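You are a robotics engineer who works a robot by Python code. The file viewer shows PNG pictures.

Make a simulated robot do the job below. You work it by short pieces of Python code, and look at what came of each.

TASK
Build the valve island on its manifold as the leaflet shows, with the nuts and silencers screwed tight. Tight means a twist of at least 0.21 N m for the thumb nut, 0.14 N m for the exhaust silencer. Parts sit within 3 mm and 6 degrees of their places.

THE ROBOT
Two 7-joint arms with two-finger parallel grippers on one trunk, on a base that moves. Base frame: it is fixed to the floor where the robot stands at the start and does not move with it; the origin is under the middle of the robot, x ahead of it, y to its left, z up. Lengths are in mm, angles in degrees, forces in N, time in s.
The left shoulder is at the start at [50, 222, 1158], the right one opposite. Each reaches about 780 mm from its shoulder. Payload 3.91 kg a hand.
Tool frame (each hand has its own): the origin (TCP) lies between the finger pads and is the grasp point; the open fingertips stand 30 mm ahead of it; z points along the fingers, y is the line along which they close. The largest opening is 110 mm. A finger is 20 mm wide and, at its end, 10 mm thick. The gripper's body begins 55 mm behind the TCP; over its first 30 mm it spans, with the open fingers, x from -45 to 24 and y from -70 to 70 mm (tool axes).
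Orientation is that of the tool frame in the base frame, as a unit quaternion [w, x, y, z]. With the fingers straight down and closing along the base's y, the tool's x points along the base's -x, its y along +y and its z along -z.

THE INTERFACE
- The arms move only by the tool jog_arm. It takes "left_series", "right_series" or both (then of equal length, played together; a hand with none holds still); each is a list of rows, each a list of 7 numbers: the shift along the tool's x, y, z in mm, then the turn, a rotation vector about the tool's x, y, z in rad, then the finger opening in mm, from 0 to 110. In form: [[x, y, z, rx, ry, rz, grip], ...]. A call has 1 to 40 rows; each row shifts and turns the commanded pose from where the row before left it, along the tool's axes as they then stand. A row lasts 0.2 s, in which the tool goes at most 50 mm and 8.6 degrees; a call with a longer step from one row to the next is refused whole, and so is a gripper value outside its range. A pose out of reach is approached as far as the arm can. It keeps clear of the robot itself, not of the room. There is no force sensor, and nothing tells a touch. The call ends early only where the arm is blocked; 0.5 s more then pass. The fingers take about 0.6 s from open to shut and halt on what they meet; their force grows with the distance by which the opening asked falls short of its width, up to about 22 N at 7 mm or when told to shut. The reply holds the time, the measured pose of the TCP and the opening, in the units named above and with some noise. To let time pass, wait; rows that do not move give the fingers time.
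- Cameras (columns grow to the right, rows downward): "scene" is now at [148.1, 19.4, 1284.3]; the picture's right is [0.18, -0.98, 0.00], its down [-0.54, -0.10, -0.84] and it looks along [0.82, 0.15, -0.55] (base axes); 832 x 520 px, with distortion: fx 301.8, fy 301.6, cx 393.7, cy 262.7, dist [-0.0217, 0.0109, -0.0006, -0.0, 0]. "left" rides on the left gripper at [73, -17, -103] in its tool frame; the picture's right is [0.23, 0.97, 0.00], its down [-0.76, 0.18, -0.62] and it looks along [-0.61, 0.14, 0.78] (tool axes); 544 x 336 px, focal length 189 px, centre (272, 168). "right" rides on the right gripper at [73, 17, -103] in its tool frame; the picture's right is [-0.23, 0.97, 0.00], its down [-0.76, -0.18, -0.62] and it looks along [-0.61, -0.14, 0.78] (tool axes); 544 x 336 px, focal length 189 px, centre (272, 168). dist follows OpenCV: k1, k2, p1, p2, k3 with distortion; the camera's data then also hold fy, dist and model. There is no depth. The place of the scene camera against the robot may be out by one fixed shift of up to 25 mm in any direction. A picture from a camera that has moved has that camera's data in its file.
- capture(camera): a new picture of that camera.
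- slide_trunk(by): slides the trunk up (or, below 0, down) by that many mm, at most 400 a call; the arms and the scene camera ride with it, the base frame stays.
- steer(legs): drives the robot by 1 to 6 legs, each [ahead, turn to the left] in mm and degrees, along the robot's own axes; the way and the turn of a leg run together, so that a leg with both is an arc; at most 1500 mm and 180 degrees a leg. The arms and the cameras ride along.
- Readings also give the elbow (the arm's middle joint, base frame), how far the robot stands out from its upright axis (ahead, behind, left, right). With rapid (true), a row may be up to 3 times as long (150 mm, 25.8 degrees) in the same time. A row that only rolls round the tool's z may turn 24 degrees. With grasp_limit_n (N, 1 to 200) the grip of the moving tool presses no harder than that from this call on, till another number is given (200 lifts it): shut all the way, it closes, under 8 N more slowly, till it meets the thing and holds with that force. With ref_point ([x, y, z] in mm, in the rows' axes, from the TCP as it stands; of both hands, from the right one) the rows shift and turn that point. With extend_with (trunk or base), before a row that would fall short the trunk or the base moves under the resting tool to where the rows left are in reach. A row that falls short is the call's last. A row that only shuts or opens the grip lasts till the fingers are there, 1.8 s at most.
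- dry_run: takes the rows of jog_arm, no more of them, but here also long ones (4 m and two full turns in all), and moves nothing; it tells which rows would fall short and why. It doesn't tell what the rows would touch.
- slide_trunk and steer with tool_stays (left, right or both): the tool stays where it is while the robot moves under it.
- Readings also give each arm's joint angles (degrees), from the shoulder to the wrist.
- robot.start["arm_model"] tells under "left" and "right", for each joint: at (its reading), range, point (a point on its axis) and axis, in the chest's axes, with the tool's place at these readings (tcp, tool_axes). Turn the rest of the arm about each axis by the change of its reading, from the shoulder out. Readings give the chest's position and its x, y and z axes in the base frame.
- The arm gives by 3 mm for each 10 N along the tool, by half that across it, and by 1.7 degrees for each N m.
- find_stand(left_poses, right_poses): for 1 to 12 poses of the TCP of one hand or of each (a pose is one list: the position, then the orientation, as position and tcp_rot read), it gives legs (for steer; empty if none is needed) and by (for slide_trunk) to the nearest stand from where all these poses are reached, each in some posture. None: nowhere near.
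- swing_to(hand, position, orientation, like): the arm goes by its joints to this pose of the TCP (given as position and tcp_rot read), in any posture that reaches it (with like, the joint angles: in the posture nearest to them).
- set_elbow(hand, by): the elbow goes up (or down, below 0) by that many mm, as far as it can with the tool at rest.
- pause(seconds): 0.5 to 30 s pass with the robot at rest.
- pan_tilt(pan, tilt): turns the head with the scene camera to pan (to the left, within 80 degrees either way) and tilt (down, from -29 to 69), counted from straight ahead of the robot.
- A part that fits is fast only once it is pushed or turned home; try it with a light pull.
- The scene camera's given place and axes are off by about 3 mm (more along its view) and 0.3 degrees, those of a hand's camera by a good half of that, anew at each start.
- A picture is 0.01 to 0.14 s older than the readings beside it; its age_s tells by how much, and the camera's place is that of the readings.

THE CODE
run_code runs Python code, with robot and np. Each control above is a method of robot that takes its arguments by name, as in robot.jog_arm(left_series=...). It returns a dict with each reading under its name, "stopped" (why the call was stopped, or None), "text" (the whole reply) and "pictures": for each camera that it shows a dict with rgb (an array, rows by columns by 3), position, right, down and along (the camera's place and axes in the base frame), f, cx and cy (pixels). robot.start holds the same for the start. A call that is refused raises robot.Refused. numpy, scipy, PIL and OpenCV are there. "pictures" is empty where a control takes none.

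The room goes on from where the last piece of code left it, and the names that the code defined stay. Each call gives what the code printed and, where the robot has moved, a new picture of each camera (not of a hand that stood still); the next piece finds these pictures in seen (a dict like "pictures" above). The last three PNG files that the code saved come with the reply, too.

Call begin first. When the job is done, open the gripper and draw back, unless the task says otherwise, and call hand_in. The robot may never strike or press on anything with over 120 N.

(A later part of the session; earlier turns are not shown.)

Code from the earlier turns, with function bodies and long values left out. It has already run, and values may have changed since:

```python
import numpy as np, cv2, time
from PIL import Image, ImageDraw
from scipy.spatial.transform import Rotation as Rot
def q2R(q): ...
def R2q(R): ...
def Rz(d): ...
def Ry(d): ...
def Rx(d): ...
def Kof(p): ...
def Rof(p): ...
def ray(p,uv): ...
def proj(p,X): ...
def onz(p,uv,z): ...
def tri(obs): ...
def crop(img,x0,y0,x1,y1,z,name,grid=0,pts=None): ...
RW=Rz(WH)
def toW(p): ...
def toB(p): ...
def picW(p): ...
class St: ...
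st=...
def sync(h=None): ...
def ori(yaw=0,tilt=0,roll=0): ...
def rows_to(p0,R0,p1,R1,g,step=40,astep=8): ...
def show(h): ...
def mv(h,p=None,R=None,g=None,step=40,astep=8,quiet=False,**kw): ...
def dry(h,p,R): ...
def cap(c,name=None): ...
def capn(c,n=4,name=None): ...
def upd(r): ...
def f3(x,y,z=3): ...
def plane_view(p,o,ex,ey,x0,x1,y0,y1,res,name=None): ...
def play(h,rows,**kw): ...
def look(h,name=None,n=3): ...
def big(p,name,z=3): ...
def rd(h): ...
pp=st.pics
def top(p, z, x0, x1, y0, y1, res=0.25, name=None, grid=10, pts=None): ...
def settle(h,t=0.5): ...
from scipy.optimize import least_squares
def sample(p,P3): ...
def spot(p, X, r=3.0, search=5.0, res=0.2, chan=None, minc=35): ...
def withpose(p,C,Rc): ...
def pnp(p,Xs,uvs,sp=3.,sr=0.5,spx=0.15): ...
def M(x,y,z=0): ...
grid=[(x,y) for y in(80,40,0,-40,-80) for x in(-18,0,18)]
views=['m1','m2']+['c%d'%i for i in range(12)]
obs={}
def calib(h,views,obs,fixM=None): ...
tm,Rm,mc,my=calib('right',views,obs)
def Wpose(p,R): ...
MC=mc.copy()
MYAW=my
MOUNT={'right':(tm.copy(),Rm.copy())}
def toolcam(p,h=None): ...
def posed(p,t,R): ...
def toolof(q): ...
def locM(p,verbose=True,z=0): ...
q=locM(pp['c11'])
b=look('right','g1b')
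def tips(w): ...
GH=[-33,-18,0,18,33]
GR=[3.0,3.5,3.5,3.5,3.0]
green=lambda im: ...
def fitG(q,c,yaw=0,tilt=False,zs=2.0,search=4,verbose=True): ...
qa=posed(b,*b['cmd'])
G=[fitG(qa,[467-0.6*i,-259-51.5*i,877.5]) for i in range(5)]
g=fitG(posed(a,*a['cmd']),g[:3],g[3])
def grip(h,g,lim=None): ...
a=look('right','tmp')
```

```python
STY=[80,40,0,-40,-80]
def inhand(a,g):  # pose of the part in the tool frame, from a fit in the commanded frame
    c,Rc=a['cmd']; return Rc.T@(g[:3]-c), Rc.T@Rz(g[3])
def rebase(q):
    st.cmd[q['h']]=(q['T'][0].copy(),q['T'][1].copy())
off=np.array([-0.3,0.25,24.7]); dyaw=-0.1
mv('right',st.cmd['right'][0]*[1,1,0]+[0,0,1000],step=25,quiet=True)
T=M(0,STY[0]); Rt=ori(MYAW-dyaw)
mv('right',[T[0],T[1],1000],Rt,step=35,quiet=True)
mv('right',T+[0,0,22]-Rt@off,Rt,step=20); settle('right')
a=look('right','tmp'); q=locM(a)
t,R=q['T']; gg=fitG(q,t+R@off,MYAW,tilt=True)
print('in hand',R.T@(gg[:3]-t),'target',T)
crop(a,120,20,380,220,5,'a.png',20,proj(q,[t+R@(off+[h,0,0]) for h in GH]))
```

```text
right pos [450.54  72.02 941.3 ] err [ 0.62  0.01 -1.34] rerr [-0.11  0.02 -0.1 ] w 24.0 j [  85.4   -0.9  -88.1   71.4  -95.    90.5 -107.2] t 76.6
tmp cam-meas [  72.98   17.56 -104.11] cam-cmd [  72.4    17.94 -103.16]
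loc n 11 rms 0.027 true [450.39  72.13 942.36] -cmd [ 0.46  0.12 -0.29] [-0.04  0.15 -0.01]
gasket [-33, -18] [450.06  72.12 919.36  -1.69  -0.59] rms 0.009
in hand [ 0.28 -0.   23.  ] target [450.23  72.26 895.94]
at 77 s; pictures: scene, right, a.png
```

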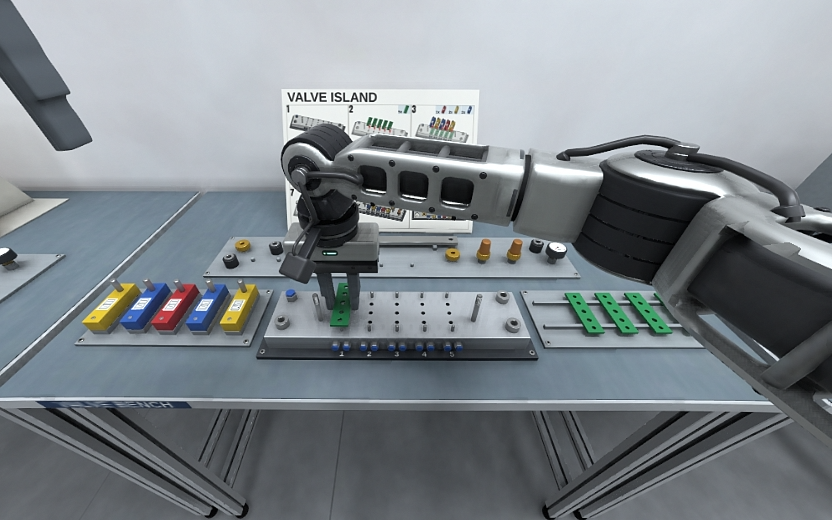

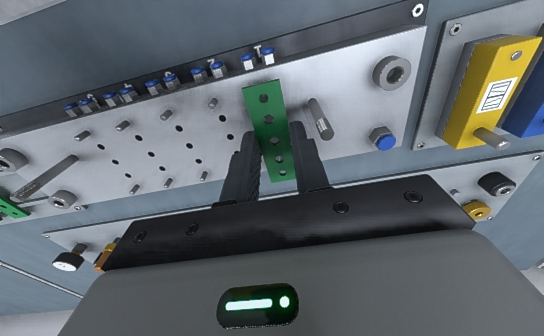

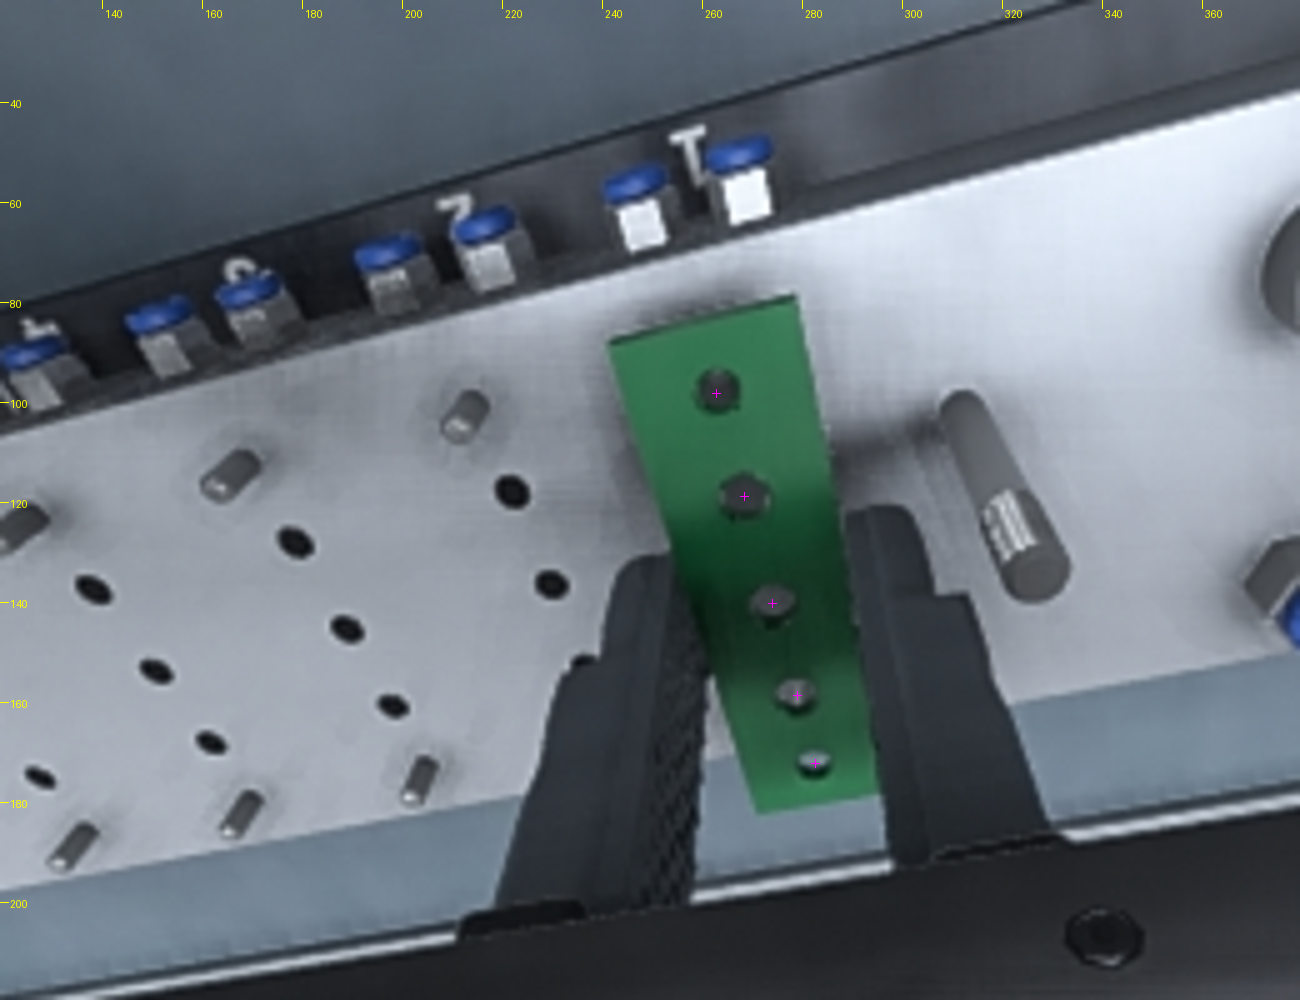

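```python
rebase(q)
mv('right',T+[0,0,14]-Rt@off,Rt,step=5); settle('right')
a=look('right','tmp'); q=locM(a); t,R=q['T']
print('gasket - target',t+R@off-T, 'pins',[t+R@(off+[-h,0,0])-M(h,STY[0]) for h in(-33,33)])
crop(a,200,70,330,200,8,'a.png',20,np.r_[proj(q,[t+R@(off+[h,0,0]) for h in GH]),proj(q,[M(h,STY[1],z) for h in(-33,33) for z in(0,10)])])
```

```text
right pos [450.    72.29 934.1 ] err [ 0.07  0.28 -0.54] rerr [ 0.02  0.11 -0.1 ] w 24.0 j [  84.7   -0.9  -88.6   71.4  -95.5   89.8 -107.2] t 78.0
tmp cam-meas [  72.13   16.58 -103.41] cam-cmd [  72.12   17.12 -102.66]
loc n 11 rms 0.028 true [450.02  72.23 934.57] -cmd [ 0.09  0.21 -0.07] [-0.04  0.14 -0.02]
gasket - target [ 0.03  0.19 13.93] pins [array([ 0.03,  0.15, 14.01]), array([ 0.03,  0.24, 13.85])]
at 78 s; pictures: scene, right, a.png
```

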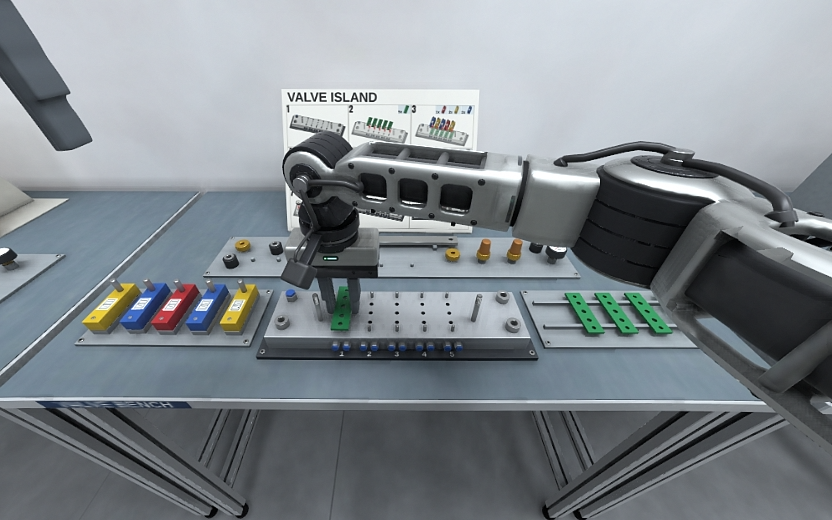

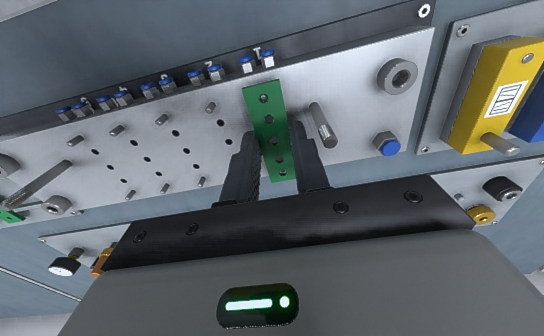

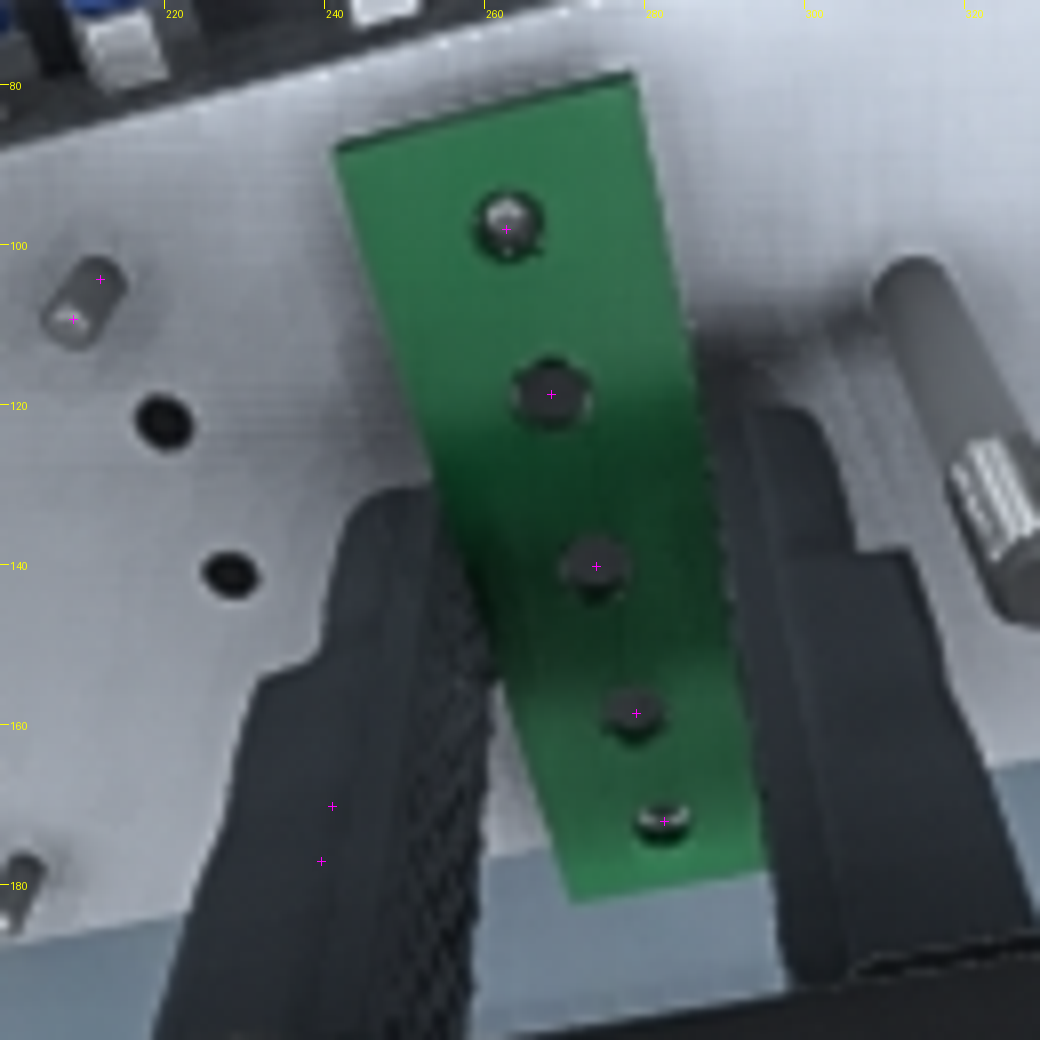

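```python
rebase(q)
mv('right',T+[0,0,10]-Rt@off,Rt,step=2); settle('right')
a=look('right','tmp'); q=locM(a); t,R=q['T']
crop(a,200,70,330,200,6,'a.png',20,proj(q,[t+R@(off+[h,0,0]) for h in GH]))
mv('right',T+[0,0,6.5]-Rt@off,Rt,step=2); settle('right')
a=look('right','tmp'); q=locM(a); t,R=q['T']
crop(a,200,70,330,200,6,'b.png',20,proj(q,[t+R@(off+[h,0,0]) for h in GH]))
```

```text
right pos [448.81  71.82 930.7 ] err [-1.12 -0.19  0.06] rerr [-0.11  0.02 -0.1 ] w 24.0 j [  84.3   -0.9  -88.8   71.4  -95.7   89.4 -107.2] t 79.2
tmp cam-meas [  69.62   17.3  -103.01] cam-cmd [  70.68   17.42 -103.06]
loc n 11 rms 0.033 true [449.92  71.84 930.5 ] -cmd [-0.01 -0.17 -0.14] [-0.03  0.16 -0.  ]
right pos [449.8   71.31 927.3 ] err [-0.12 -0.71  0.16] rerr [-0.11  0.02 -0.1 ] w 24.0 j [  84.    -0.9  -89.1   71.3  -96.    89.1 -107.2] t 80.4
tmp cam-meas [  72.35   19.02 -102.97] cam-cmd [  72.2    18.61 -103.26]
loc n 11 rms 0.019 true [449.87  71.93 927.51] -cmd [-0.05 -0.09  0.36] [-0.   0.2 -0. ]
at 81 s; pictures: scene, right, a.png, b.png
```

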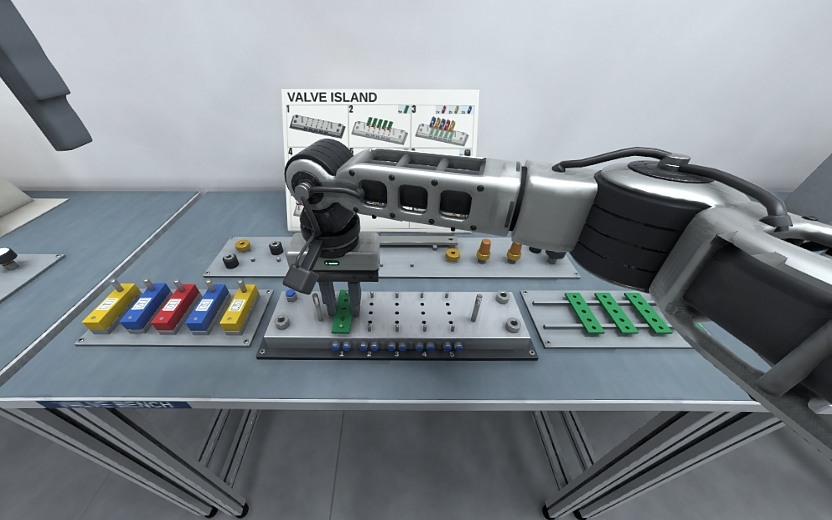

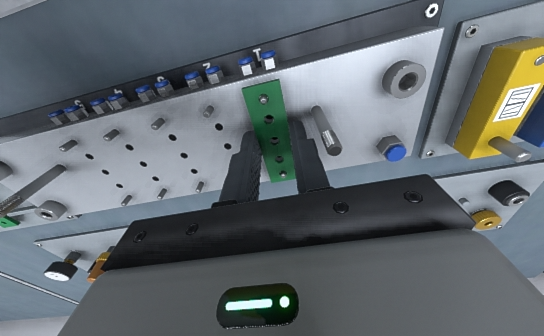

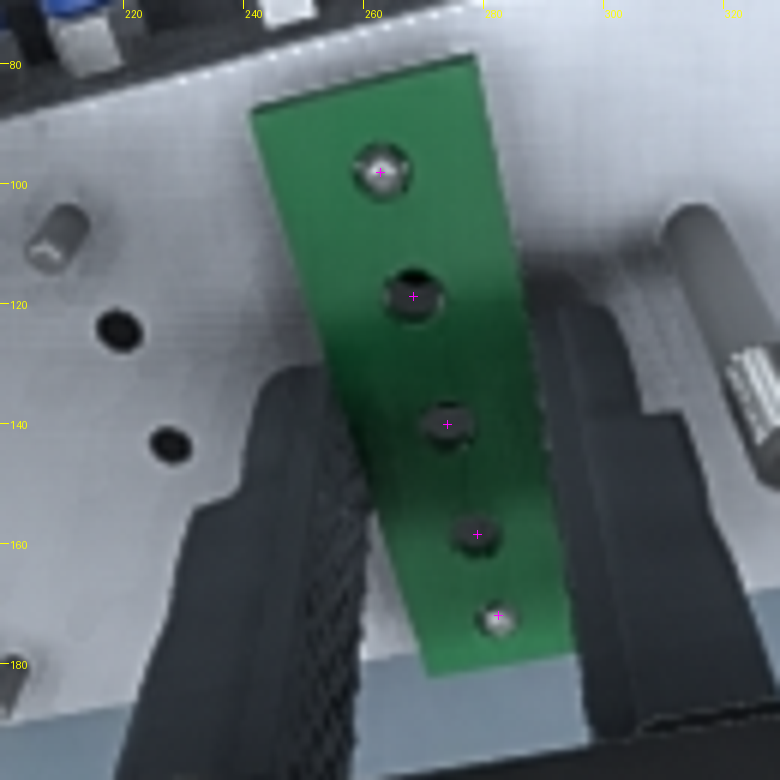

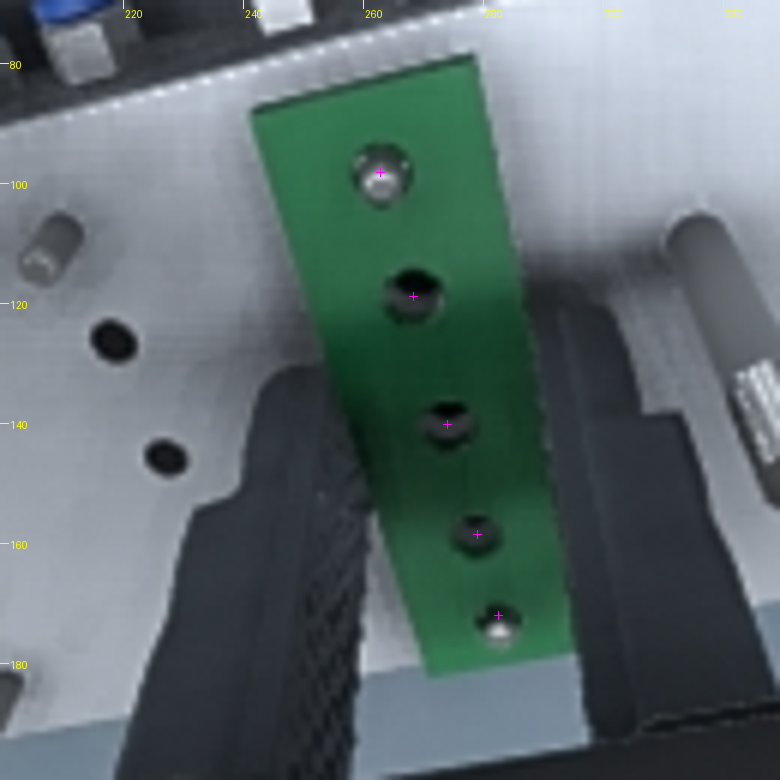

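```python
grip('right',31); settle('right')
mv('right',st.cmd['right'][0]+[0,0,30],step=10); settle('right')
a=look('right','tmp'); q=locM(a)
gg=fitG(q,M(0,STY[0],3),MYAW,tilt=True)
top(q,899,395,505,-20,130,0.15,'a.png',pts=[M(h,STY[0]) for h in GH])
```

```text
grip right 31 -> 31.0
right pos [449.27  70.95 956.2 ] err [-0.65 -1.07 -0.94] rerr [-0.07 -0.45 -0.1 ] w 31.0 j [  86.9   -0.5  -87.3   72.4  -94.2   91.6 -106.6] t 83.1
tmp cam-meas [  72.4    18.88 -103.8 ] cam-cmd [  73.83   18.05 -101.96]
loc n 11 rms 0.024 true [449.89  71.23 957.  ] -cmd [-0.04 -0.78 -0.14] [ 0.02 -0.34 -0.03]
gasket [-18, 0, 18, 33] [449.61  72.48 900.3   -0.14  -0.74] rms 0.082
at 84 s; pictures: scene, right, a.png
```

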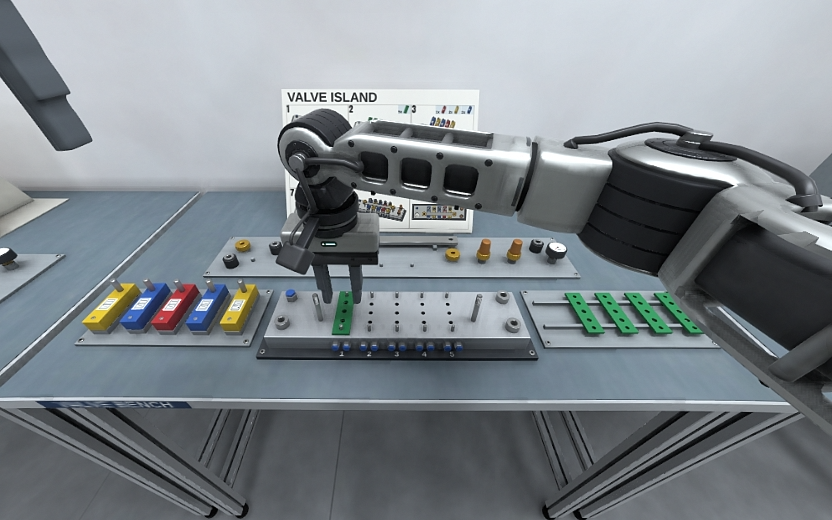

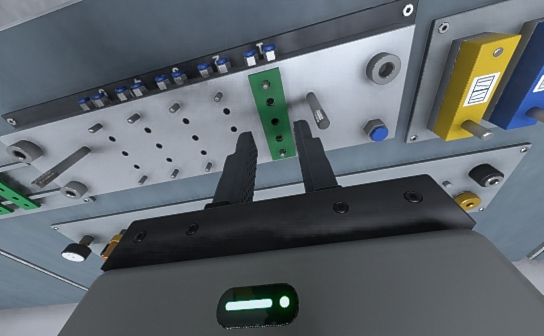

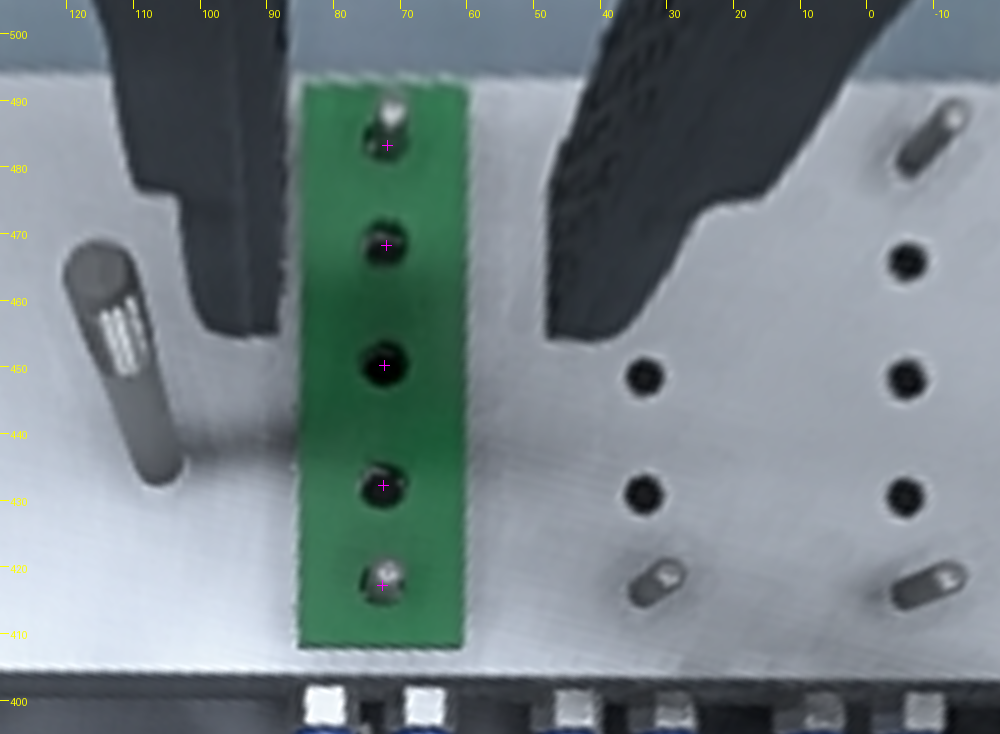

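```python
mv('right',st.cmd['right'][0]*[1,1,0]+[0,0,1000],step=25,quiet=True)
mv('right',[467,-330,1000],ori(),step=35)
sync('left'); show('left')
def dryp(h,poses):
    p0,R0=st.cmd[h]; rows=[]
    for p,R in poses:
        rows+=rows_to(p0,R0,np.array(p,float),R,st.grip[h],150,30); p0,R0=np.array(p,float),R
    return len(rows),robot.dry_run(**{h+'_series':rows})['text']
print(dryp('left',[([440,200,1050],ori()),([450,-10,1005],ori()),([450,-10,1005],ori(90)),([450,-10,1005],ori(0)),([450,-10,1005],ori(-90))]))
print(dryp('left',[([440,200,1050],ori()),([450,-88,1000],ori()),([450,-88,930],ori()),([450,-88,1000],ori()),([465,460,1000],ori()),([465,460,910],ori())]))
```

```text
right pos [ 468.45 -330.82 1000.8 ] err [ 1.45 -0.82  0.8 ] rerr [ 0.1  -0.13  0.02] w 31.0 j [  88.1   59.5  -81.5   92.   -90.7   96.8 -147.6] t 87.2
left pos [ 349.15  270.85 1210.8 ] err [0. 0. 0.] rerr [0. 0. 0.] w 110.0 j [-15.7 131.7  42.3 104.3 134.  -96.7  38.6] t 87.2
(13, 'left hand would fall short: row 3, 4, 5, 6, 7, 8, 9, 10, 11, 12, 13 (row 3: joint 1, 2 at its end (1 is at the shoulder); short by 35.0 mm and 0.0 degrees; another posture of the arm reaches the last pose; with extend_with the robot looks for a place from which the rows are in reach)')
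(11, 'left hand would fall short: row 3, 4, 5, 6, 7, 8 (row 3: joint 1, 2 at its end (1 is at the shoulder); short by 74.0 mm and 0.0 degrees; another posture of the arm reaches the last pose; with extend_with the robot looks for a place from which the rows are in reach)')
at 87 s; pictures: scene, right
```

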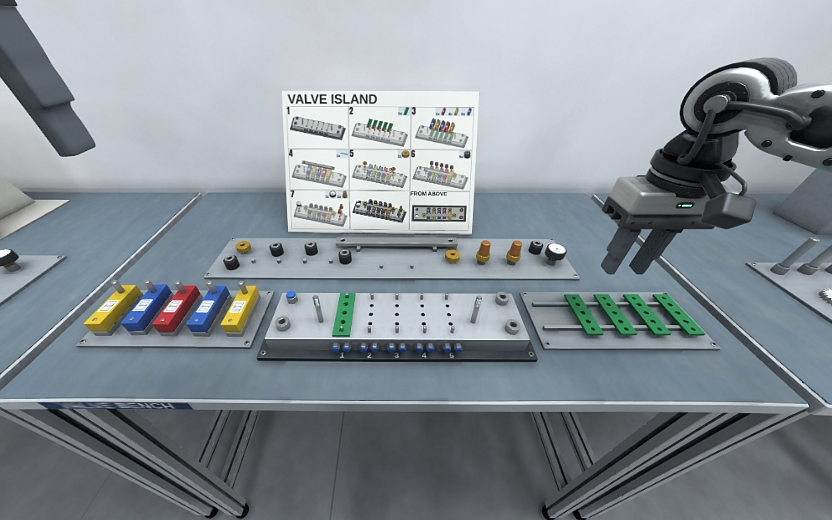

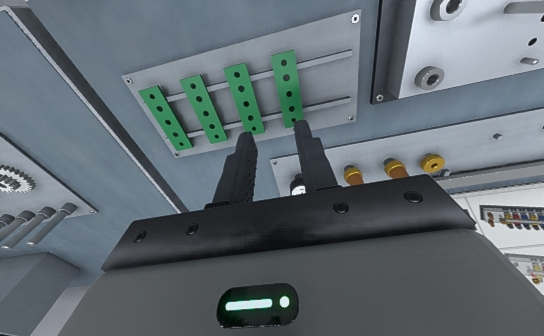

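```python
AM=robot.start['arm_model']
def fk(h,j):
    m=AM[h]; Rr=np.eye(3); t=np.zeros(3); pts=[]
    for i in range(7):
        a=Rr@np.array(m['axis'][i]); c=Rr@np.array(m['point'][i])+t; pts.append(c)
        D=Rot.from_rotvec(a/np.linalg.norm(a)*np.radians(j[i]-m['at'][i])).as_matrix()
        Rr=D@Rr; t=D@(t-c)+c
    return Rr@np.array(m['tcp'])+t, Rr@np.array(m['tool_axes']).T, np.array(pts)
jr=[100,45,-80,105,-80,108,-115]
print(fk('right',jr)[:2], fk('right',jr)[2][3])
import itertools
for s in itertools.product([1,-1],repeat=4):
    jl=[100,45,-80*s[0],105,-80*s[1],108*s[2],-115*s[3]]
    p_,R_,pts=fk('left',jl)
    print(jl,p_,R_[:,2],R_[:,0],pts[3])
```

```text
(array([ 416.53, -194.95,  -71.21]), array([[-1.  ,  0.06, -0.01],
       [ 0.06,  1.  , -0.07],
       [ 0.  , -0.07, -1.  ]])) [ 270.31 -418.71   42.38]
[100, 45, -80, 105, -80, 108, -115] [416.49 195.02 -71.11] [-0.01  0.07 -1.  ] [-1.   -0.06  0.  ] [270.34 418.7   42.44]
[100, 45, -80, 105, -80, 108, 115] [416.49 195.   -71.11] [-0.01  0.07 -1.  ] [0.6  0.8  0.05] [270.34 418.7   42.44]
[100, 45, -80, 105, -80, -108, -115] [365.53 270.21 278.69] [-0.27  0.46  0.84] [-0.63 -0.75  0.2 ] [270.34 418.7   42.44]
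[100, 45, -80, 105, -80, -108, 115] [365.51 270.22 278.68] [-0.27  0.46  0.84] [0.96 0.11 0.25] [270.34 418.7   42.44]
[100, 45, -80, 105, 80, 108, -115] [312.74 238.77 266.34] [-0.55  0.3   0.78] [0.58 0.81 0.1 ] [270.34 418.7   42.44]
[100, 45, -80, 105, 80, 108, 115] [312.76 238.76 266.36] [-0.55  0.3   0.78] [-0.83 -0.13 -0.54] [270.34 418.7   42.44]
[100, 45, -80, 105, 80, -108, -115] [469.52 226.51 -59.05] [ 0.27  0.23 -0.93] [0.94 0.12 0.31] [270.34 418.7   42.44]
[100, 45, -80, 105, 80, -108, 115] [469.52 226.53 -59.05] [ 0.27  0.23 -0.93] [-0.47 -0.82 -0.34] [270.34 418.7   42.44]
[100, 45, 80, 105, -80, 108, -115] [ 28.72 527.1  216.11] [ 0.14 -0.41  0.9 ] [-0.06 -0.91 -0.4 ] [242.96 446.52  37.52]
[100, 45, 80, 105, -80, 108, 115] [ 28.7  527.1  216.12] [ 0.14 -0.41  0.9 ] [0.79 0.59 0.14] [242.96 446.52  37.52]
[100, 45, 80, 105, -80, -108, -115] [  77.03  625.02 -128.4 ] [ 0.4   0.11 -0.91] [-0.76 -0.52 -0.39] [242.96 446.52  37.52]
[100, 45, 80, 105, -80, -108, 115] [  77.05  625.   -128.4 ] [ 0.4   0.11 -0.91] [0.09 0.98 0.16] [242.96 446.52  37.52]
[100, 45, 80, 105, 80, 108, -115] [  46.57  570.85 -136.48] [ 0.24 -0.18 -0.96] [0.8  0.6  0.09] [242.96 446.52  37.52]
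[100, 45, 80, 105, 80, 108, 115] [  46.56  570.87 -136.49] [ 0.24 -0.18 -0.96] [-0.09 -0.98  0.16] [242.96 446.52  37.52]
[100, 45, 80, 105, 80, -108, -115] [ 59.26 581.38 224.55] [ 0.3  -0.12  0.94] [0.1  0.99 0.1 ] [242.96 446.52  37.52]
[100, 45, 80, 105, 80, -108, 115] [ 59.28 581.38 224.54] [ 0.3  -0.12  0.94] [-0.79 -0.59  0.18] [242.96 446.52  37.52]
at 87 s; pictures: none, as the robot has not moved
```

```python
def swing(h,p,R,like):
    r=upd(robot.swing_to(hand=h,position=[*map(float,toB(p))],orientation=R2q(RW@R),like=[*map(float,like)]))
    st.cmd[h]=(np.array(p,float),R); show(h); return r
r=swing('left',[420,270,1150],ori(),[108,55,-76,105,-78,112,-130])
print(r['text'])
```

```text
left pos [ 420.25  269.82 1150.5 ] err [ 0.25 -0.18  0.5 ] rerr [-0.1   0.13  0.25] w 110.0 j [ 113.9   54.   -87.3   97.2  -72.3  109.7 -133.3] t 94.3
t: 94.3
left_position: [563.0, 344.9, 1150.5]
left_tcp_rot: [-0.001, -0.15, 0.989, -0.001]
left_grip_width: 110.0
left_joint angles: [113.9, 54.0, -87.3, 97.2, -72.3, 109.7, -133.3]
left_elbow: [320.6, 459.2, 1236.0]
right_position: [784.4, -214.8, 998.8]
right_tcp_rot: [0.001, -0.148, 0.989, 0.0]
right_grip_width: 31.0
right_joint angles: [87.7, 59.4, -81.0, 92.1, -91.0, 97.0, -147.3]
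right_elbow: [582.8, -419.2, 1155.2]
trunk travel left (down, up): [-400.0, 82.0]
robot x, y, heading: [240.5, -35.6, 17.3]
stands out: [517.0, 293.0, 515.0, 532.0]
chest position: [236.5, -35.6, 1158.4]
chest axes: [[0.9559, 0.2937, -0.0001], [-0.2937, 0.9559, 0.0], [0.0001, 0.0, 1.0]]
head pan, tilt: [0.1, 39.9]
at 94 s; pictures: scene, left
```

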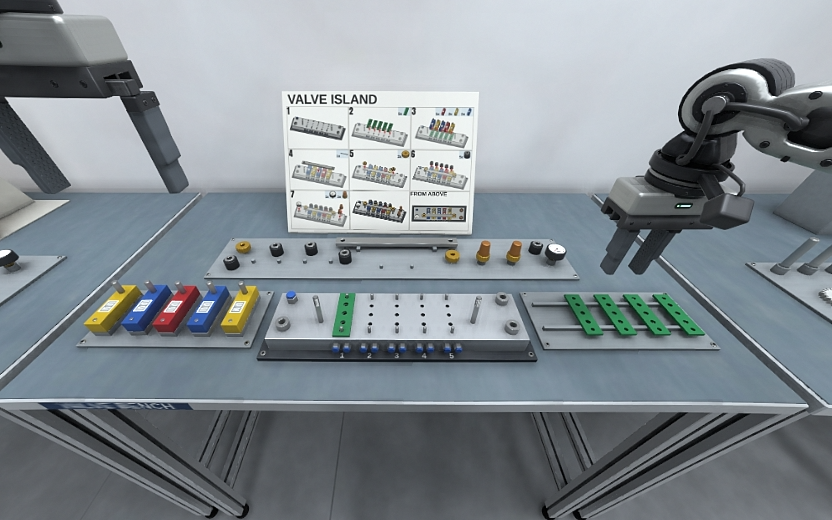

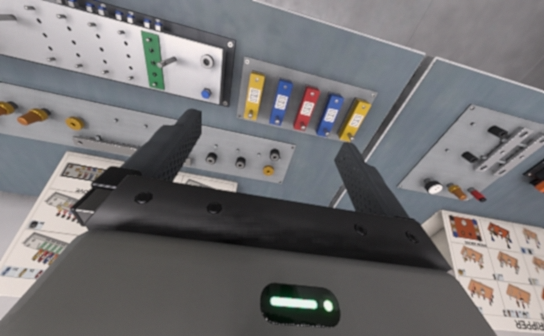

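```python
mv('left',[450,330,1040],ori(),step=30); settle('left'); look('left','v0')
mv('left',[450,170,1020],ori(),step=30,quiet=True); settle('left'); look('left','v1')
k=0
for pos,yaw in [((450,-10,1005),0),((450,-10,1005),-45),((450,-10,1005),40),((450,-10,1005),80),((450,-10,1005),120),((450,-10,1005),160),((450,-10,1005),190),((450,-10,1005),95),((480,-60,995),0),((480,30,995),0),((430,-30,995),0),((450,40,995),0)]:
    mv('left',pos,ori(yaw),step=25,quiet=True); settle('left'); look('left','d%d'%k); k+=1
viewsL=['d%d'%i for i in range(12)]
for v in viewsL:
    o=[(g,spot(pp[v],M(*g))) for g in grid if g[1]<60]; o=[a for a in o if a[1] is not None]; obs[v]=o
    q=pnp(pp[v],[M(*g) for g,u in o],[u for g,u in o])
    print(v,len(o),round(q['rms'],3),q['dx'])
```

```text
left pos [ 450.33  329.22 1039.3 ] err [ 0.33 -0.78 -0.7 ] rerr [-0.19  0.26  0.25] w 110.0 j [ 105.4   61.2  -97.1   95.4  -81.7   95.7 -145.7] t 95.8
v0 cam-meas [  72.58  -15.41 -102.86] cam-cmd [  71.85  -15.94 -102.2 ]
v1 cam-meas [  70.9   -16.19 -102.79] cam-cmd [  71.37  -16.49 -102.6 ]
d0 cam-meas [  71.56  -15.51 -102.06] cam-cmd [  70.23  -16.07 -103.  ]
d1 cam-meas [  72.92  -15.49 -102.71] cam-cmd [  72.23  -15.31 -104.1 ]
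d2 cam-meas [  71.03  -16.6  -101.9 ] cam-cmd [  71.22  -16.85 -103.  ]
d3 cam-meas [  70.02  -17.03 -103.76] cam-cmd [  71.41  -17.87 -103.9 ]
d4 cam-meas [  72.34  -18.47 -103.21] cam-cmd [  73.27  -18.55 -103.6 ]
d5 cam-meas [  72.74  -17.41 -101.98] cam-cmd [  72.85  -18.93 -103.2 ]
d6 cam-meas [  73.1   -19.31 -103.09] cam-cmd [  72.93  -17.49 -103.8 ]
d7 cam-meas [  71.72  -18.01 -102.99] cam-cmd [  71.35  -18.56 -102.6 ]
d8 cam-meas [  71.09  -16.88 -103.58] cam-cmd [  71.57  -16.66 -103.2 ]
d9 cam-meas [  70.39  -15.17 -103.67] cam-cmd [  72.39  -15.65 -103.4 ]
d10 cam-meas [  72.04  -16.13 -103.28] cam-cmd [  71.99  -15.25 -104.  ]
d11 cam-meas [  71.41  -16.21 -102.99] cam-cmd [  71.05  -15.73 -102.4 ]
d0 12 0.031 [-1.21 -1.6   0.69 -0.09 -0.11 -0.24]
d1 12 0.021 [-1.72 -1.27 -0.55 -0.09 -0.04 -0.1 ]
d2 11 0.03 [-0.72 -2.15  0.58 -0.02 -0.05 -0.23]
d3 9 0.021 [ 0.04 -1.04 -0.31  0.01 -0.01 -0.19]
d4 12 0.037 [-0.22  0.17 -0.56  0.17  0.12 -0.15]
d5 12 0.036 [ 0.   -0.47  0.38  0.03  0.11 -0.23]
d6 12 0.035 [ 0.22 -0.76 -0.27 -0.05  0.12 -0.27]
d7 10 0.035 [-0.08 -1.56  0.59  0.19  0.08 -0.18]
d8 12 0.034 [-1.98 -1.25  0.28 -0.14 -0.06 -0.27]
d9 11 0.039 [-0.31 -2.41  0.38  0.03 -0.02 -0.2 ]
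d10 12 0.034 [-1.38 -1.31  0.34 -0.03 -0.16 -0.17]
d11 12 0.026 [-1.3  -1.37  0.7   0.05 -0.05 -0.16]
at 125 s; pictures: scene, left
```

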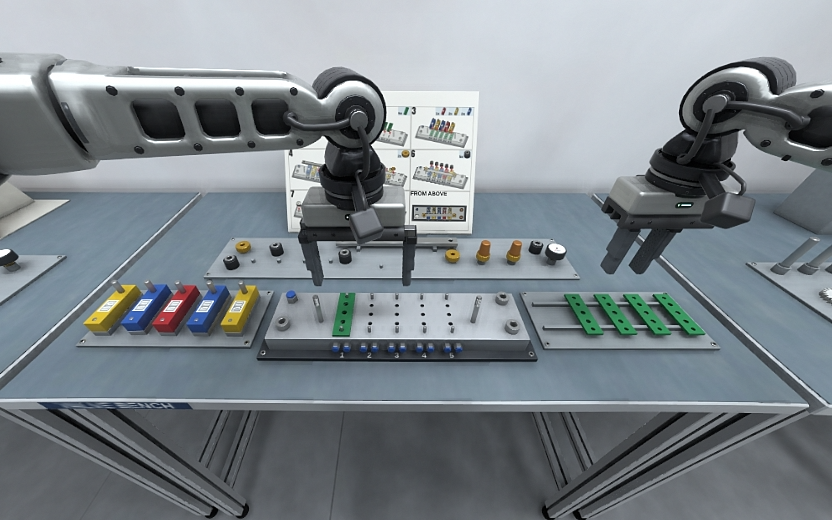

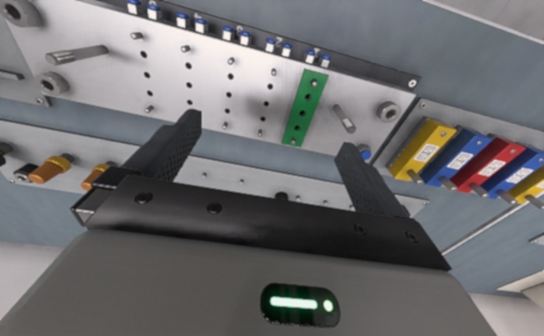

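```python
_=calib('left',viewsL,obs)
tmL,RmL,_,_=calib('left',viewsL,obs,fixM=True)
MOUNT['left']=(tmL,RmL)
grid=[g for g in grid if g[1]<60]
q=locM(pp['d11']); rebase(q)
a=pp['d11']
crop(a,140,80,400,220,5,'a.png',20,proj(toolcam(a),tips(a['w'])))
big(pp['v0'],'b.png')
```

```text
tm0 [  71.7   -16.85 -102.94] tm [  73.02  -18.19 -102.91] dR [-0.    0.24  0.13] mc [449.54  -7.96 895.94] yaw -0.2321420604935372 cost 69.39644784662826
d0 true-meas [-0.14  0.38 -0.36  0.01 -0.02  0.01] true-cmd [ 0.86 -0.24  0.34] [-0.2   0.13  0.25]
d1 true-meas [-0.03 -0.01 -0.8   0.01 -0.05  0.01] true-cmd [ 0.11 -0.37  0.3 ] [-0.07  0.26  0.13]
d2 true-meas [-0.15  0.14 -0.4   0.04 -0.02  0.14] true-cmd [-0.11 -0.19  0.7 ] [ 0.04 -0.02  0.11]
d3 true-meas [ 0.02  0.7  -0.29 -0.05 -0.01 -0.  ] true-cmd [ 0.11 -0.48  0.11] [0.14 0.11 0.22]
d4 true-meas [ 0.22  0.9  -0.27  0.09  0.02  0.08] true-cmd [0.4  0.01 0.23] [-0.02  0.25  0.01]
d5 true-meas [-0.1  -1.04 -0.62 -0.04  0.01 -0.07] true-cmd [ 0.22 -0.1   0.78] [-0.11  0.16  0.18]
d6 true-meas [ 0.33  0.68 -0.23  0.05  0.01 -0.03] true-cmd [ 0.28 -0.67  0.47] [ 0.29  0.11 -0.07]
d7 true-meas [-0.15 -0.81  0.49 -0.03  0.05 -0.07] true-cmd [ 0.18 -0.19  0.29] [0.13 0.03 0.11]
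d8 true-meas [ 0.15 -0.65  0.86 -0.03 -0.03 -0.11] true-cmd [-0.19 -0.51  0.56] [-0.16 -0.13  0.03]
d9 true-meas [ 0.9  -0.04  0.82  0.01  0.05 -0.  ] true-cmd [-0.73 -0.41  0.82] [-0.02 -0.18  0.13]
d10 true-meas [-0.99 -0.51  0.15 -0.09  0.05 -0.  ] true-cmd [-0.57  0.48  1.15] [-0.12 -0.18  0.13]
d11 true-meas [-0.05  0.25  0.66  0.07 -0.01  0.07] true-cmd [ 0.25  0.34 -0.04] [-0.16  0.03  0.09]
tm0 [  71.7   -16.85 -102.94] tm [  73.1   -17.7  -102.92] dR [ 0.    0.24 -0.2 ] mc [449.44  -7.74 895.94] yaw -0.5627446350888401 cost 70.85506698229776
d0 true-meas [-0.27  0.52 -0.36  0.01 -0.01  0.  ] true-cmd [ 0.73 -0.1   0.34] [-0.2   0.14  0.25]
d1 true-meas [-0.21  0.18 -0.79  0.02 -0.04  0.01] true-cmd [-0.07 -0.18  0.31] [-0.06  0.27  0.13]
d2 true-meas [-0.23  0.29 -0.41  0.04 -0.02  0.14] true-cmd [-0.19 -0.05  0.69] [ 0.04 -0.02  0.11]
d3 true-meas [-0.02  0.88 -0.29 -0.05 -0.01 -0.  ] true-cmd [ 0.08 -0.3   0.11] [0.15 0.11 0.21]
d4 true-meas [ 0.19  1.13 -0.27  0.09  0.02  0.07] true-cmd [0.37 0.23 0.23] [-0.02  0.25  0.  ]
d5 true-meas [-0.16 -0.77 -0.62 -0.03  0.02 -0.08] true-cmd [0.17 0.17 0.78] [-0.11  0.16  0.17]
d6 true-meas [ 0.24  0.96 -0.22  0.06  0.02 -0.04] true-cmd [ 0.18 -0.38  0.48] [ 0.3   0.12 -0.08]
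d7 true-meas [-0.18 -0.62  0.48 -0.02  0.05 -0.07] true-cmd [0.15 0.01 0.28] [0.14 0.03 0.1 ]
d8 true-meas [-0.26 -0.68  0.85 -0.03 -0.02 -0.11] true-cmd [-0.6  -0.53  0.55] [-0.16 -0.12  0.03]
d9 true-meas [ 0.99 -0.06  0.83  0.01  0.05 -0.  ] true-cmd [-0.65 -0.43  0.83] [-0.02 -0.18  0.13]
d10 true-meas [-1.23 -0.25  0.15 -0.08  0.05 -0.  ] true-cmd [-0.8   0.74  1.15] [-0.12 -0.17  0.13]
d11 true-meas [ 0.1   0.39  0.66  0.07 -0.01  0.07] true-cmd [ 0.4   0.49 -0.04] [-0.16  0.02  0.09]
loc n 12 rms 0.026 true [450.37  40.44 995.02] -cmd [0.37 0.44 0.02] [-0.13  0.02  0.1 ]
at 125 s; pictures: a.png, b.png
```

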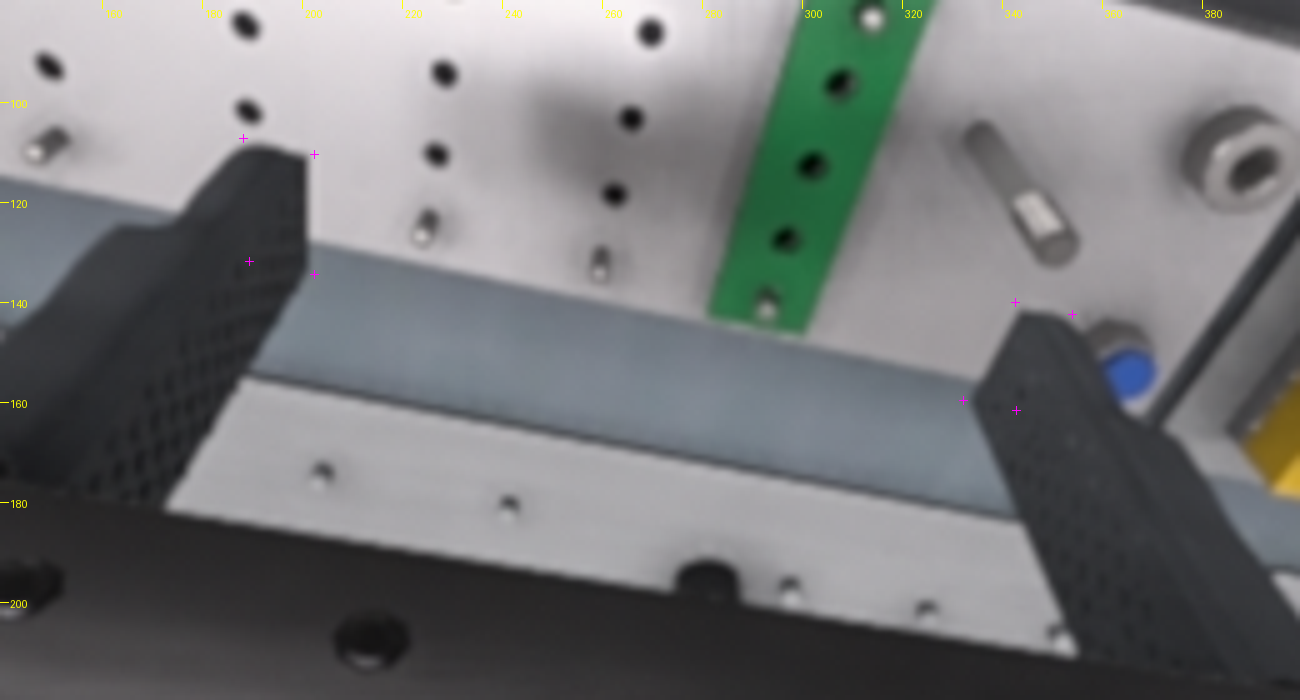

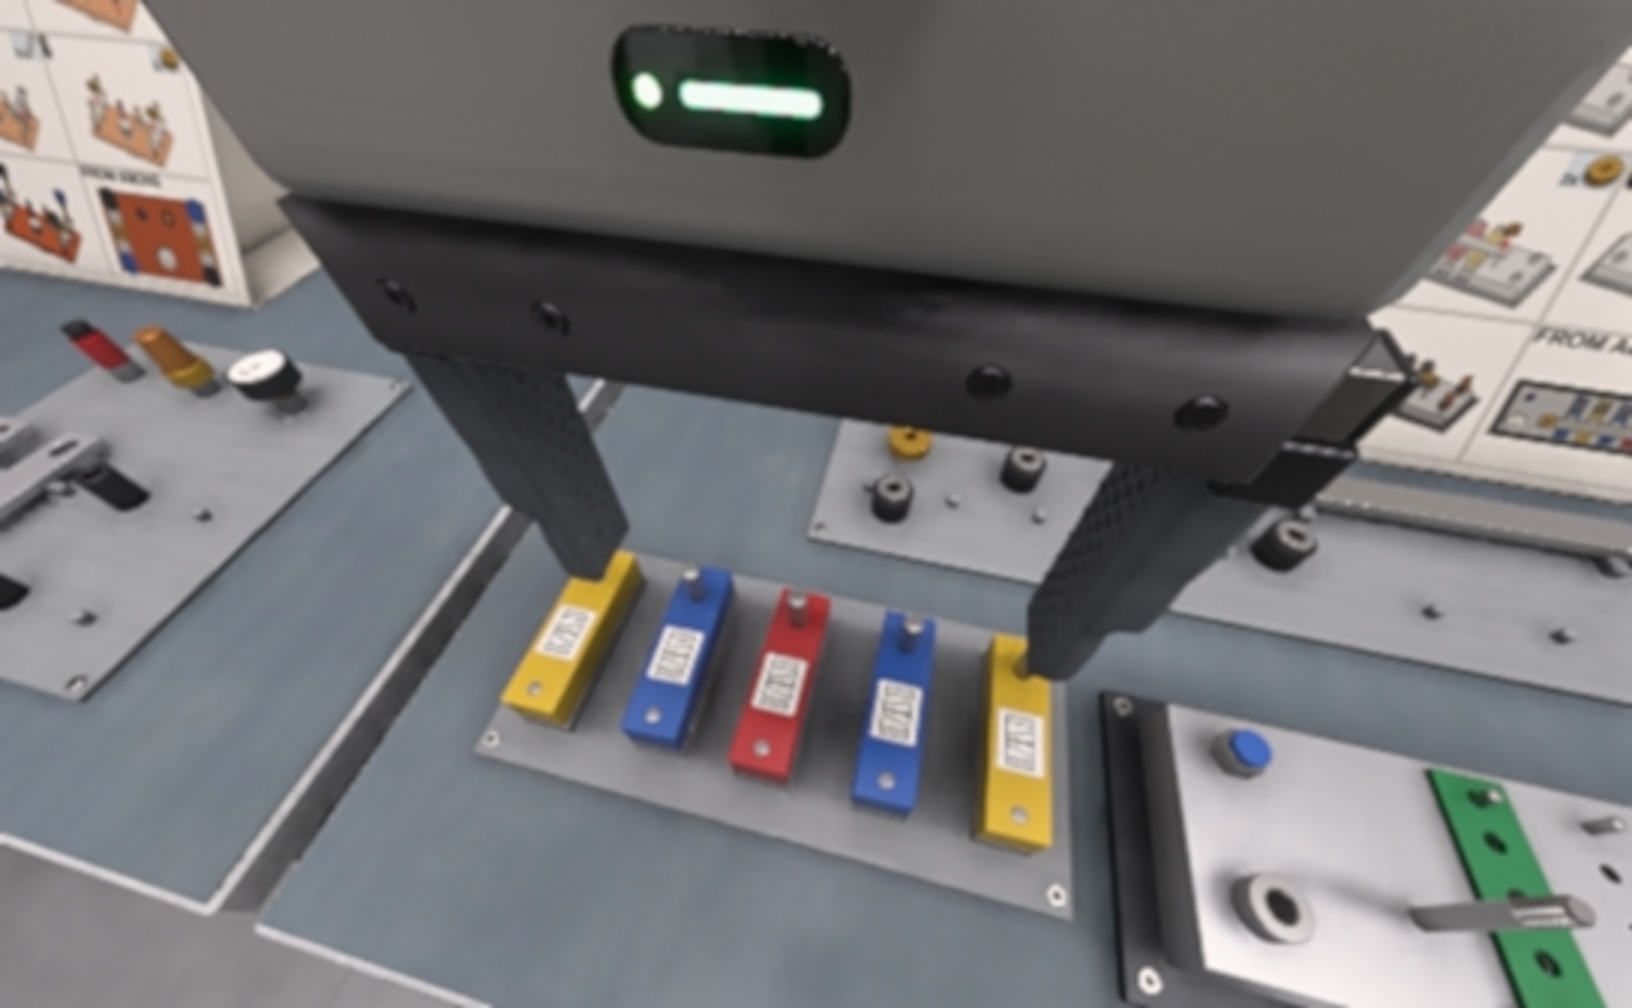

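```python
LV={}
for v in views+viewsL:
    o=obs[v]; q=posed(pp[v],pp[v]['tcp'],pp[v]['R'])
    q=pnp(q,[M(*g) for g,u in o],[u for g,u in o],sp=1.0,sr=0.15,spx=0.05); q['T']=toolof(q); LV[v]=q
def inM(q):   # the picture posed in the manifold's frame
    R=Rz(MYAW); return withpose(q,R.T@(np.array(q['position'])-MC),Rof(q)@R)
def toM(X): return Rz(MYAW).T@(np.array(X,float)-MC)
A=top(inM(LV['c0']),-26,-85,85,-250,250,0.33,True); B=top(inM(LV['c7']),-26,-85,85,-250,250,0.33,True)
def stack(ims,name,hor=False):
    ims=[i if isinstance(i,Image.Image) else Image.fromarray(i) for i in ims]
    if hor:
        I=Image.new('RGB',(sum(i.width for i in ims),max(i.height for i in ims))); x=0
        for i in ims: I.paste(i,(x,0)); x+=i.width
    else:
        I=Image.new('RGB',(max(i.width for i in ims),sum(i.height for i in ims))); y=0
        for i in ims: I.paste(i,(0,y)); y+=i.height
    I.save(name); return I
stack([A,B],'a.png')
stack([top(inM(LV[v]),12,-60,60,-210,210,0.28,True) for v in('c0','c7')],'b.png');
```

```text
at 125 s; pictures: a.png, b.png
```

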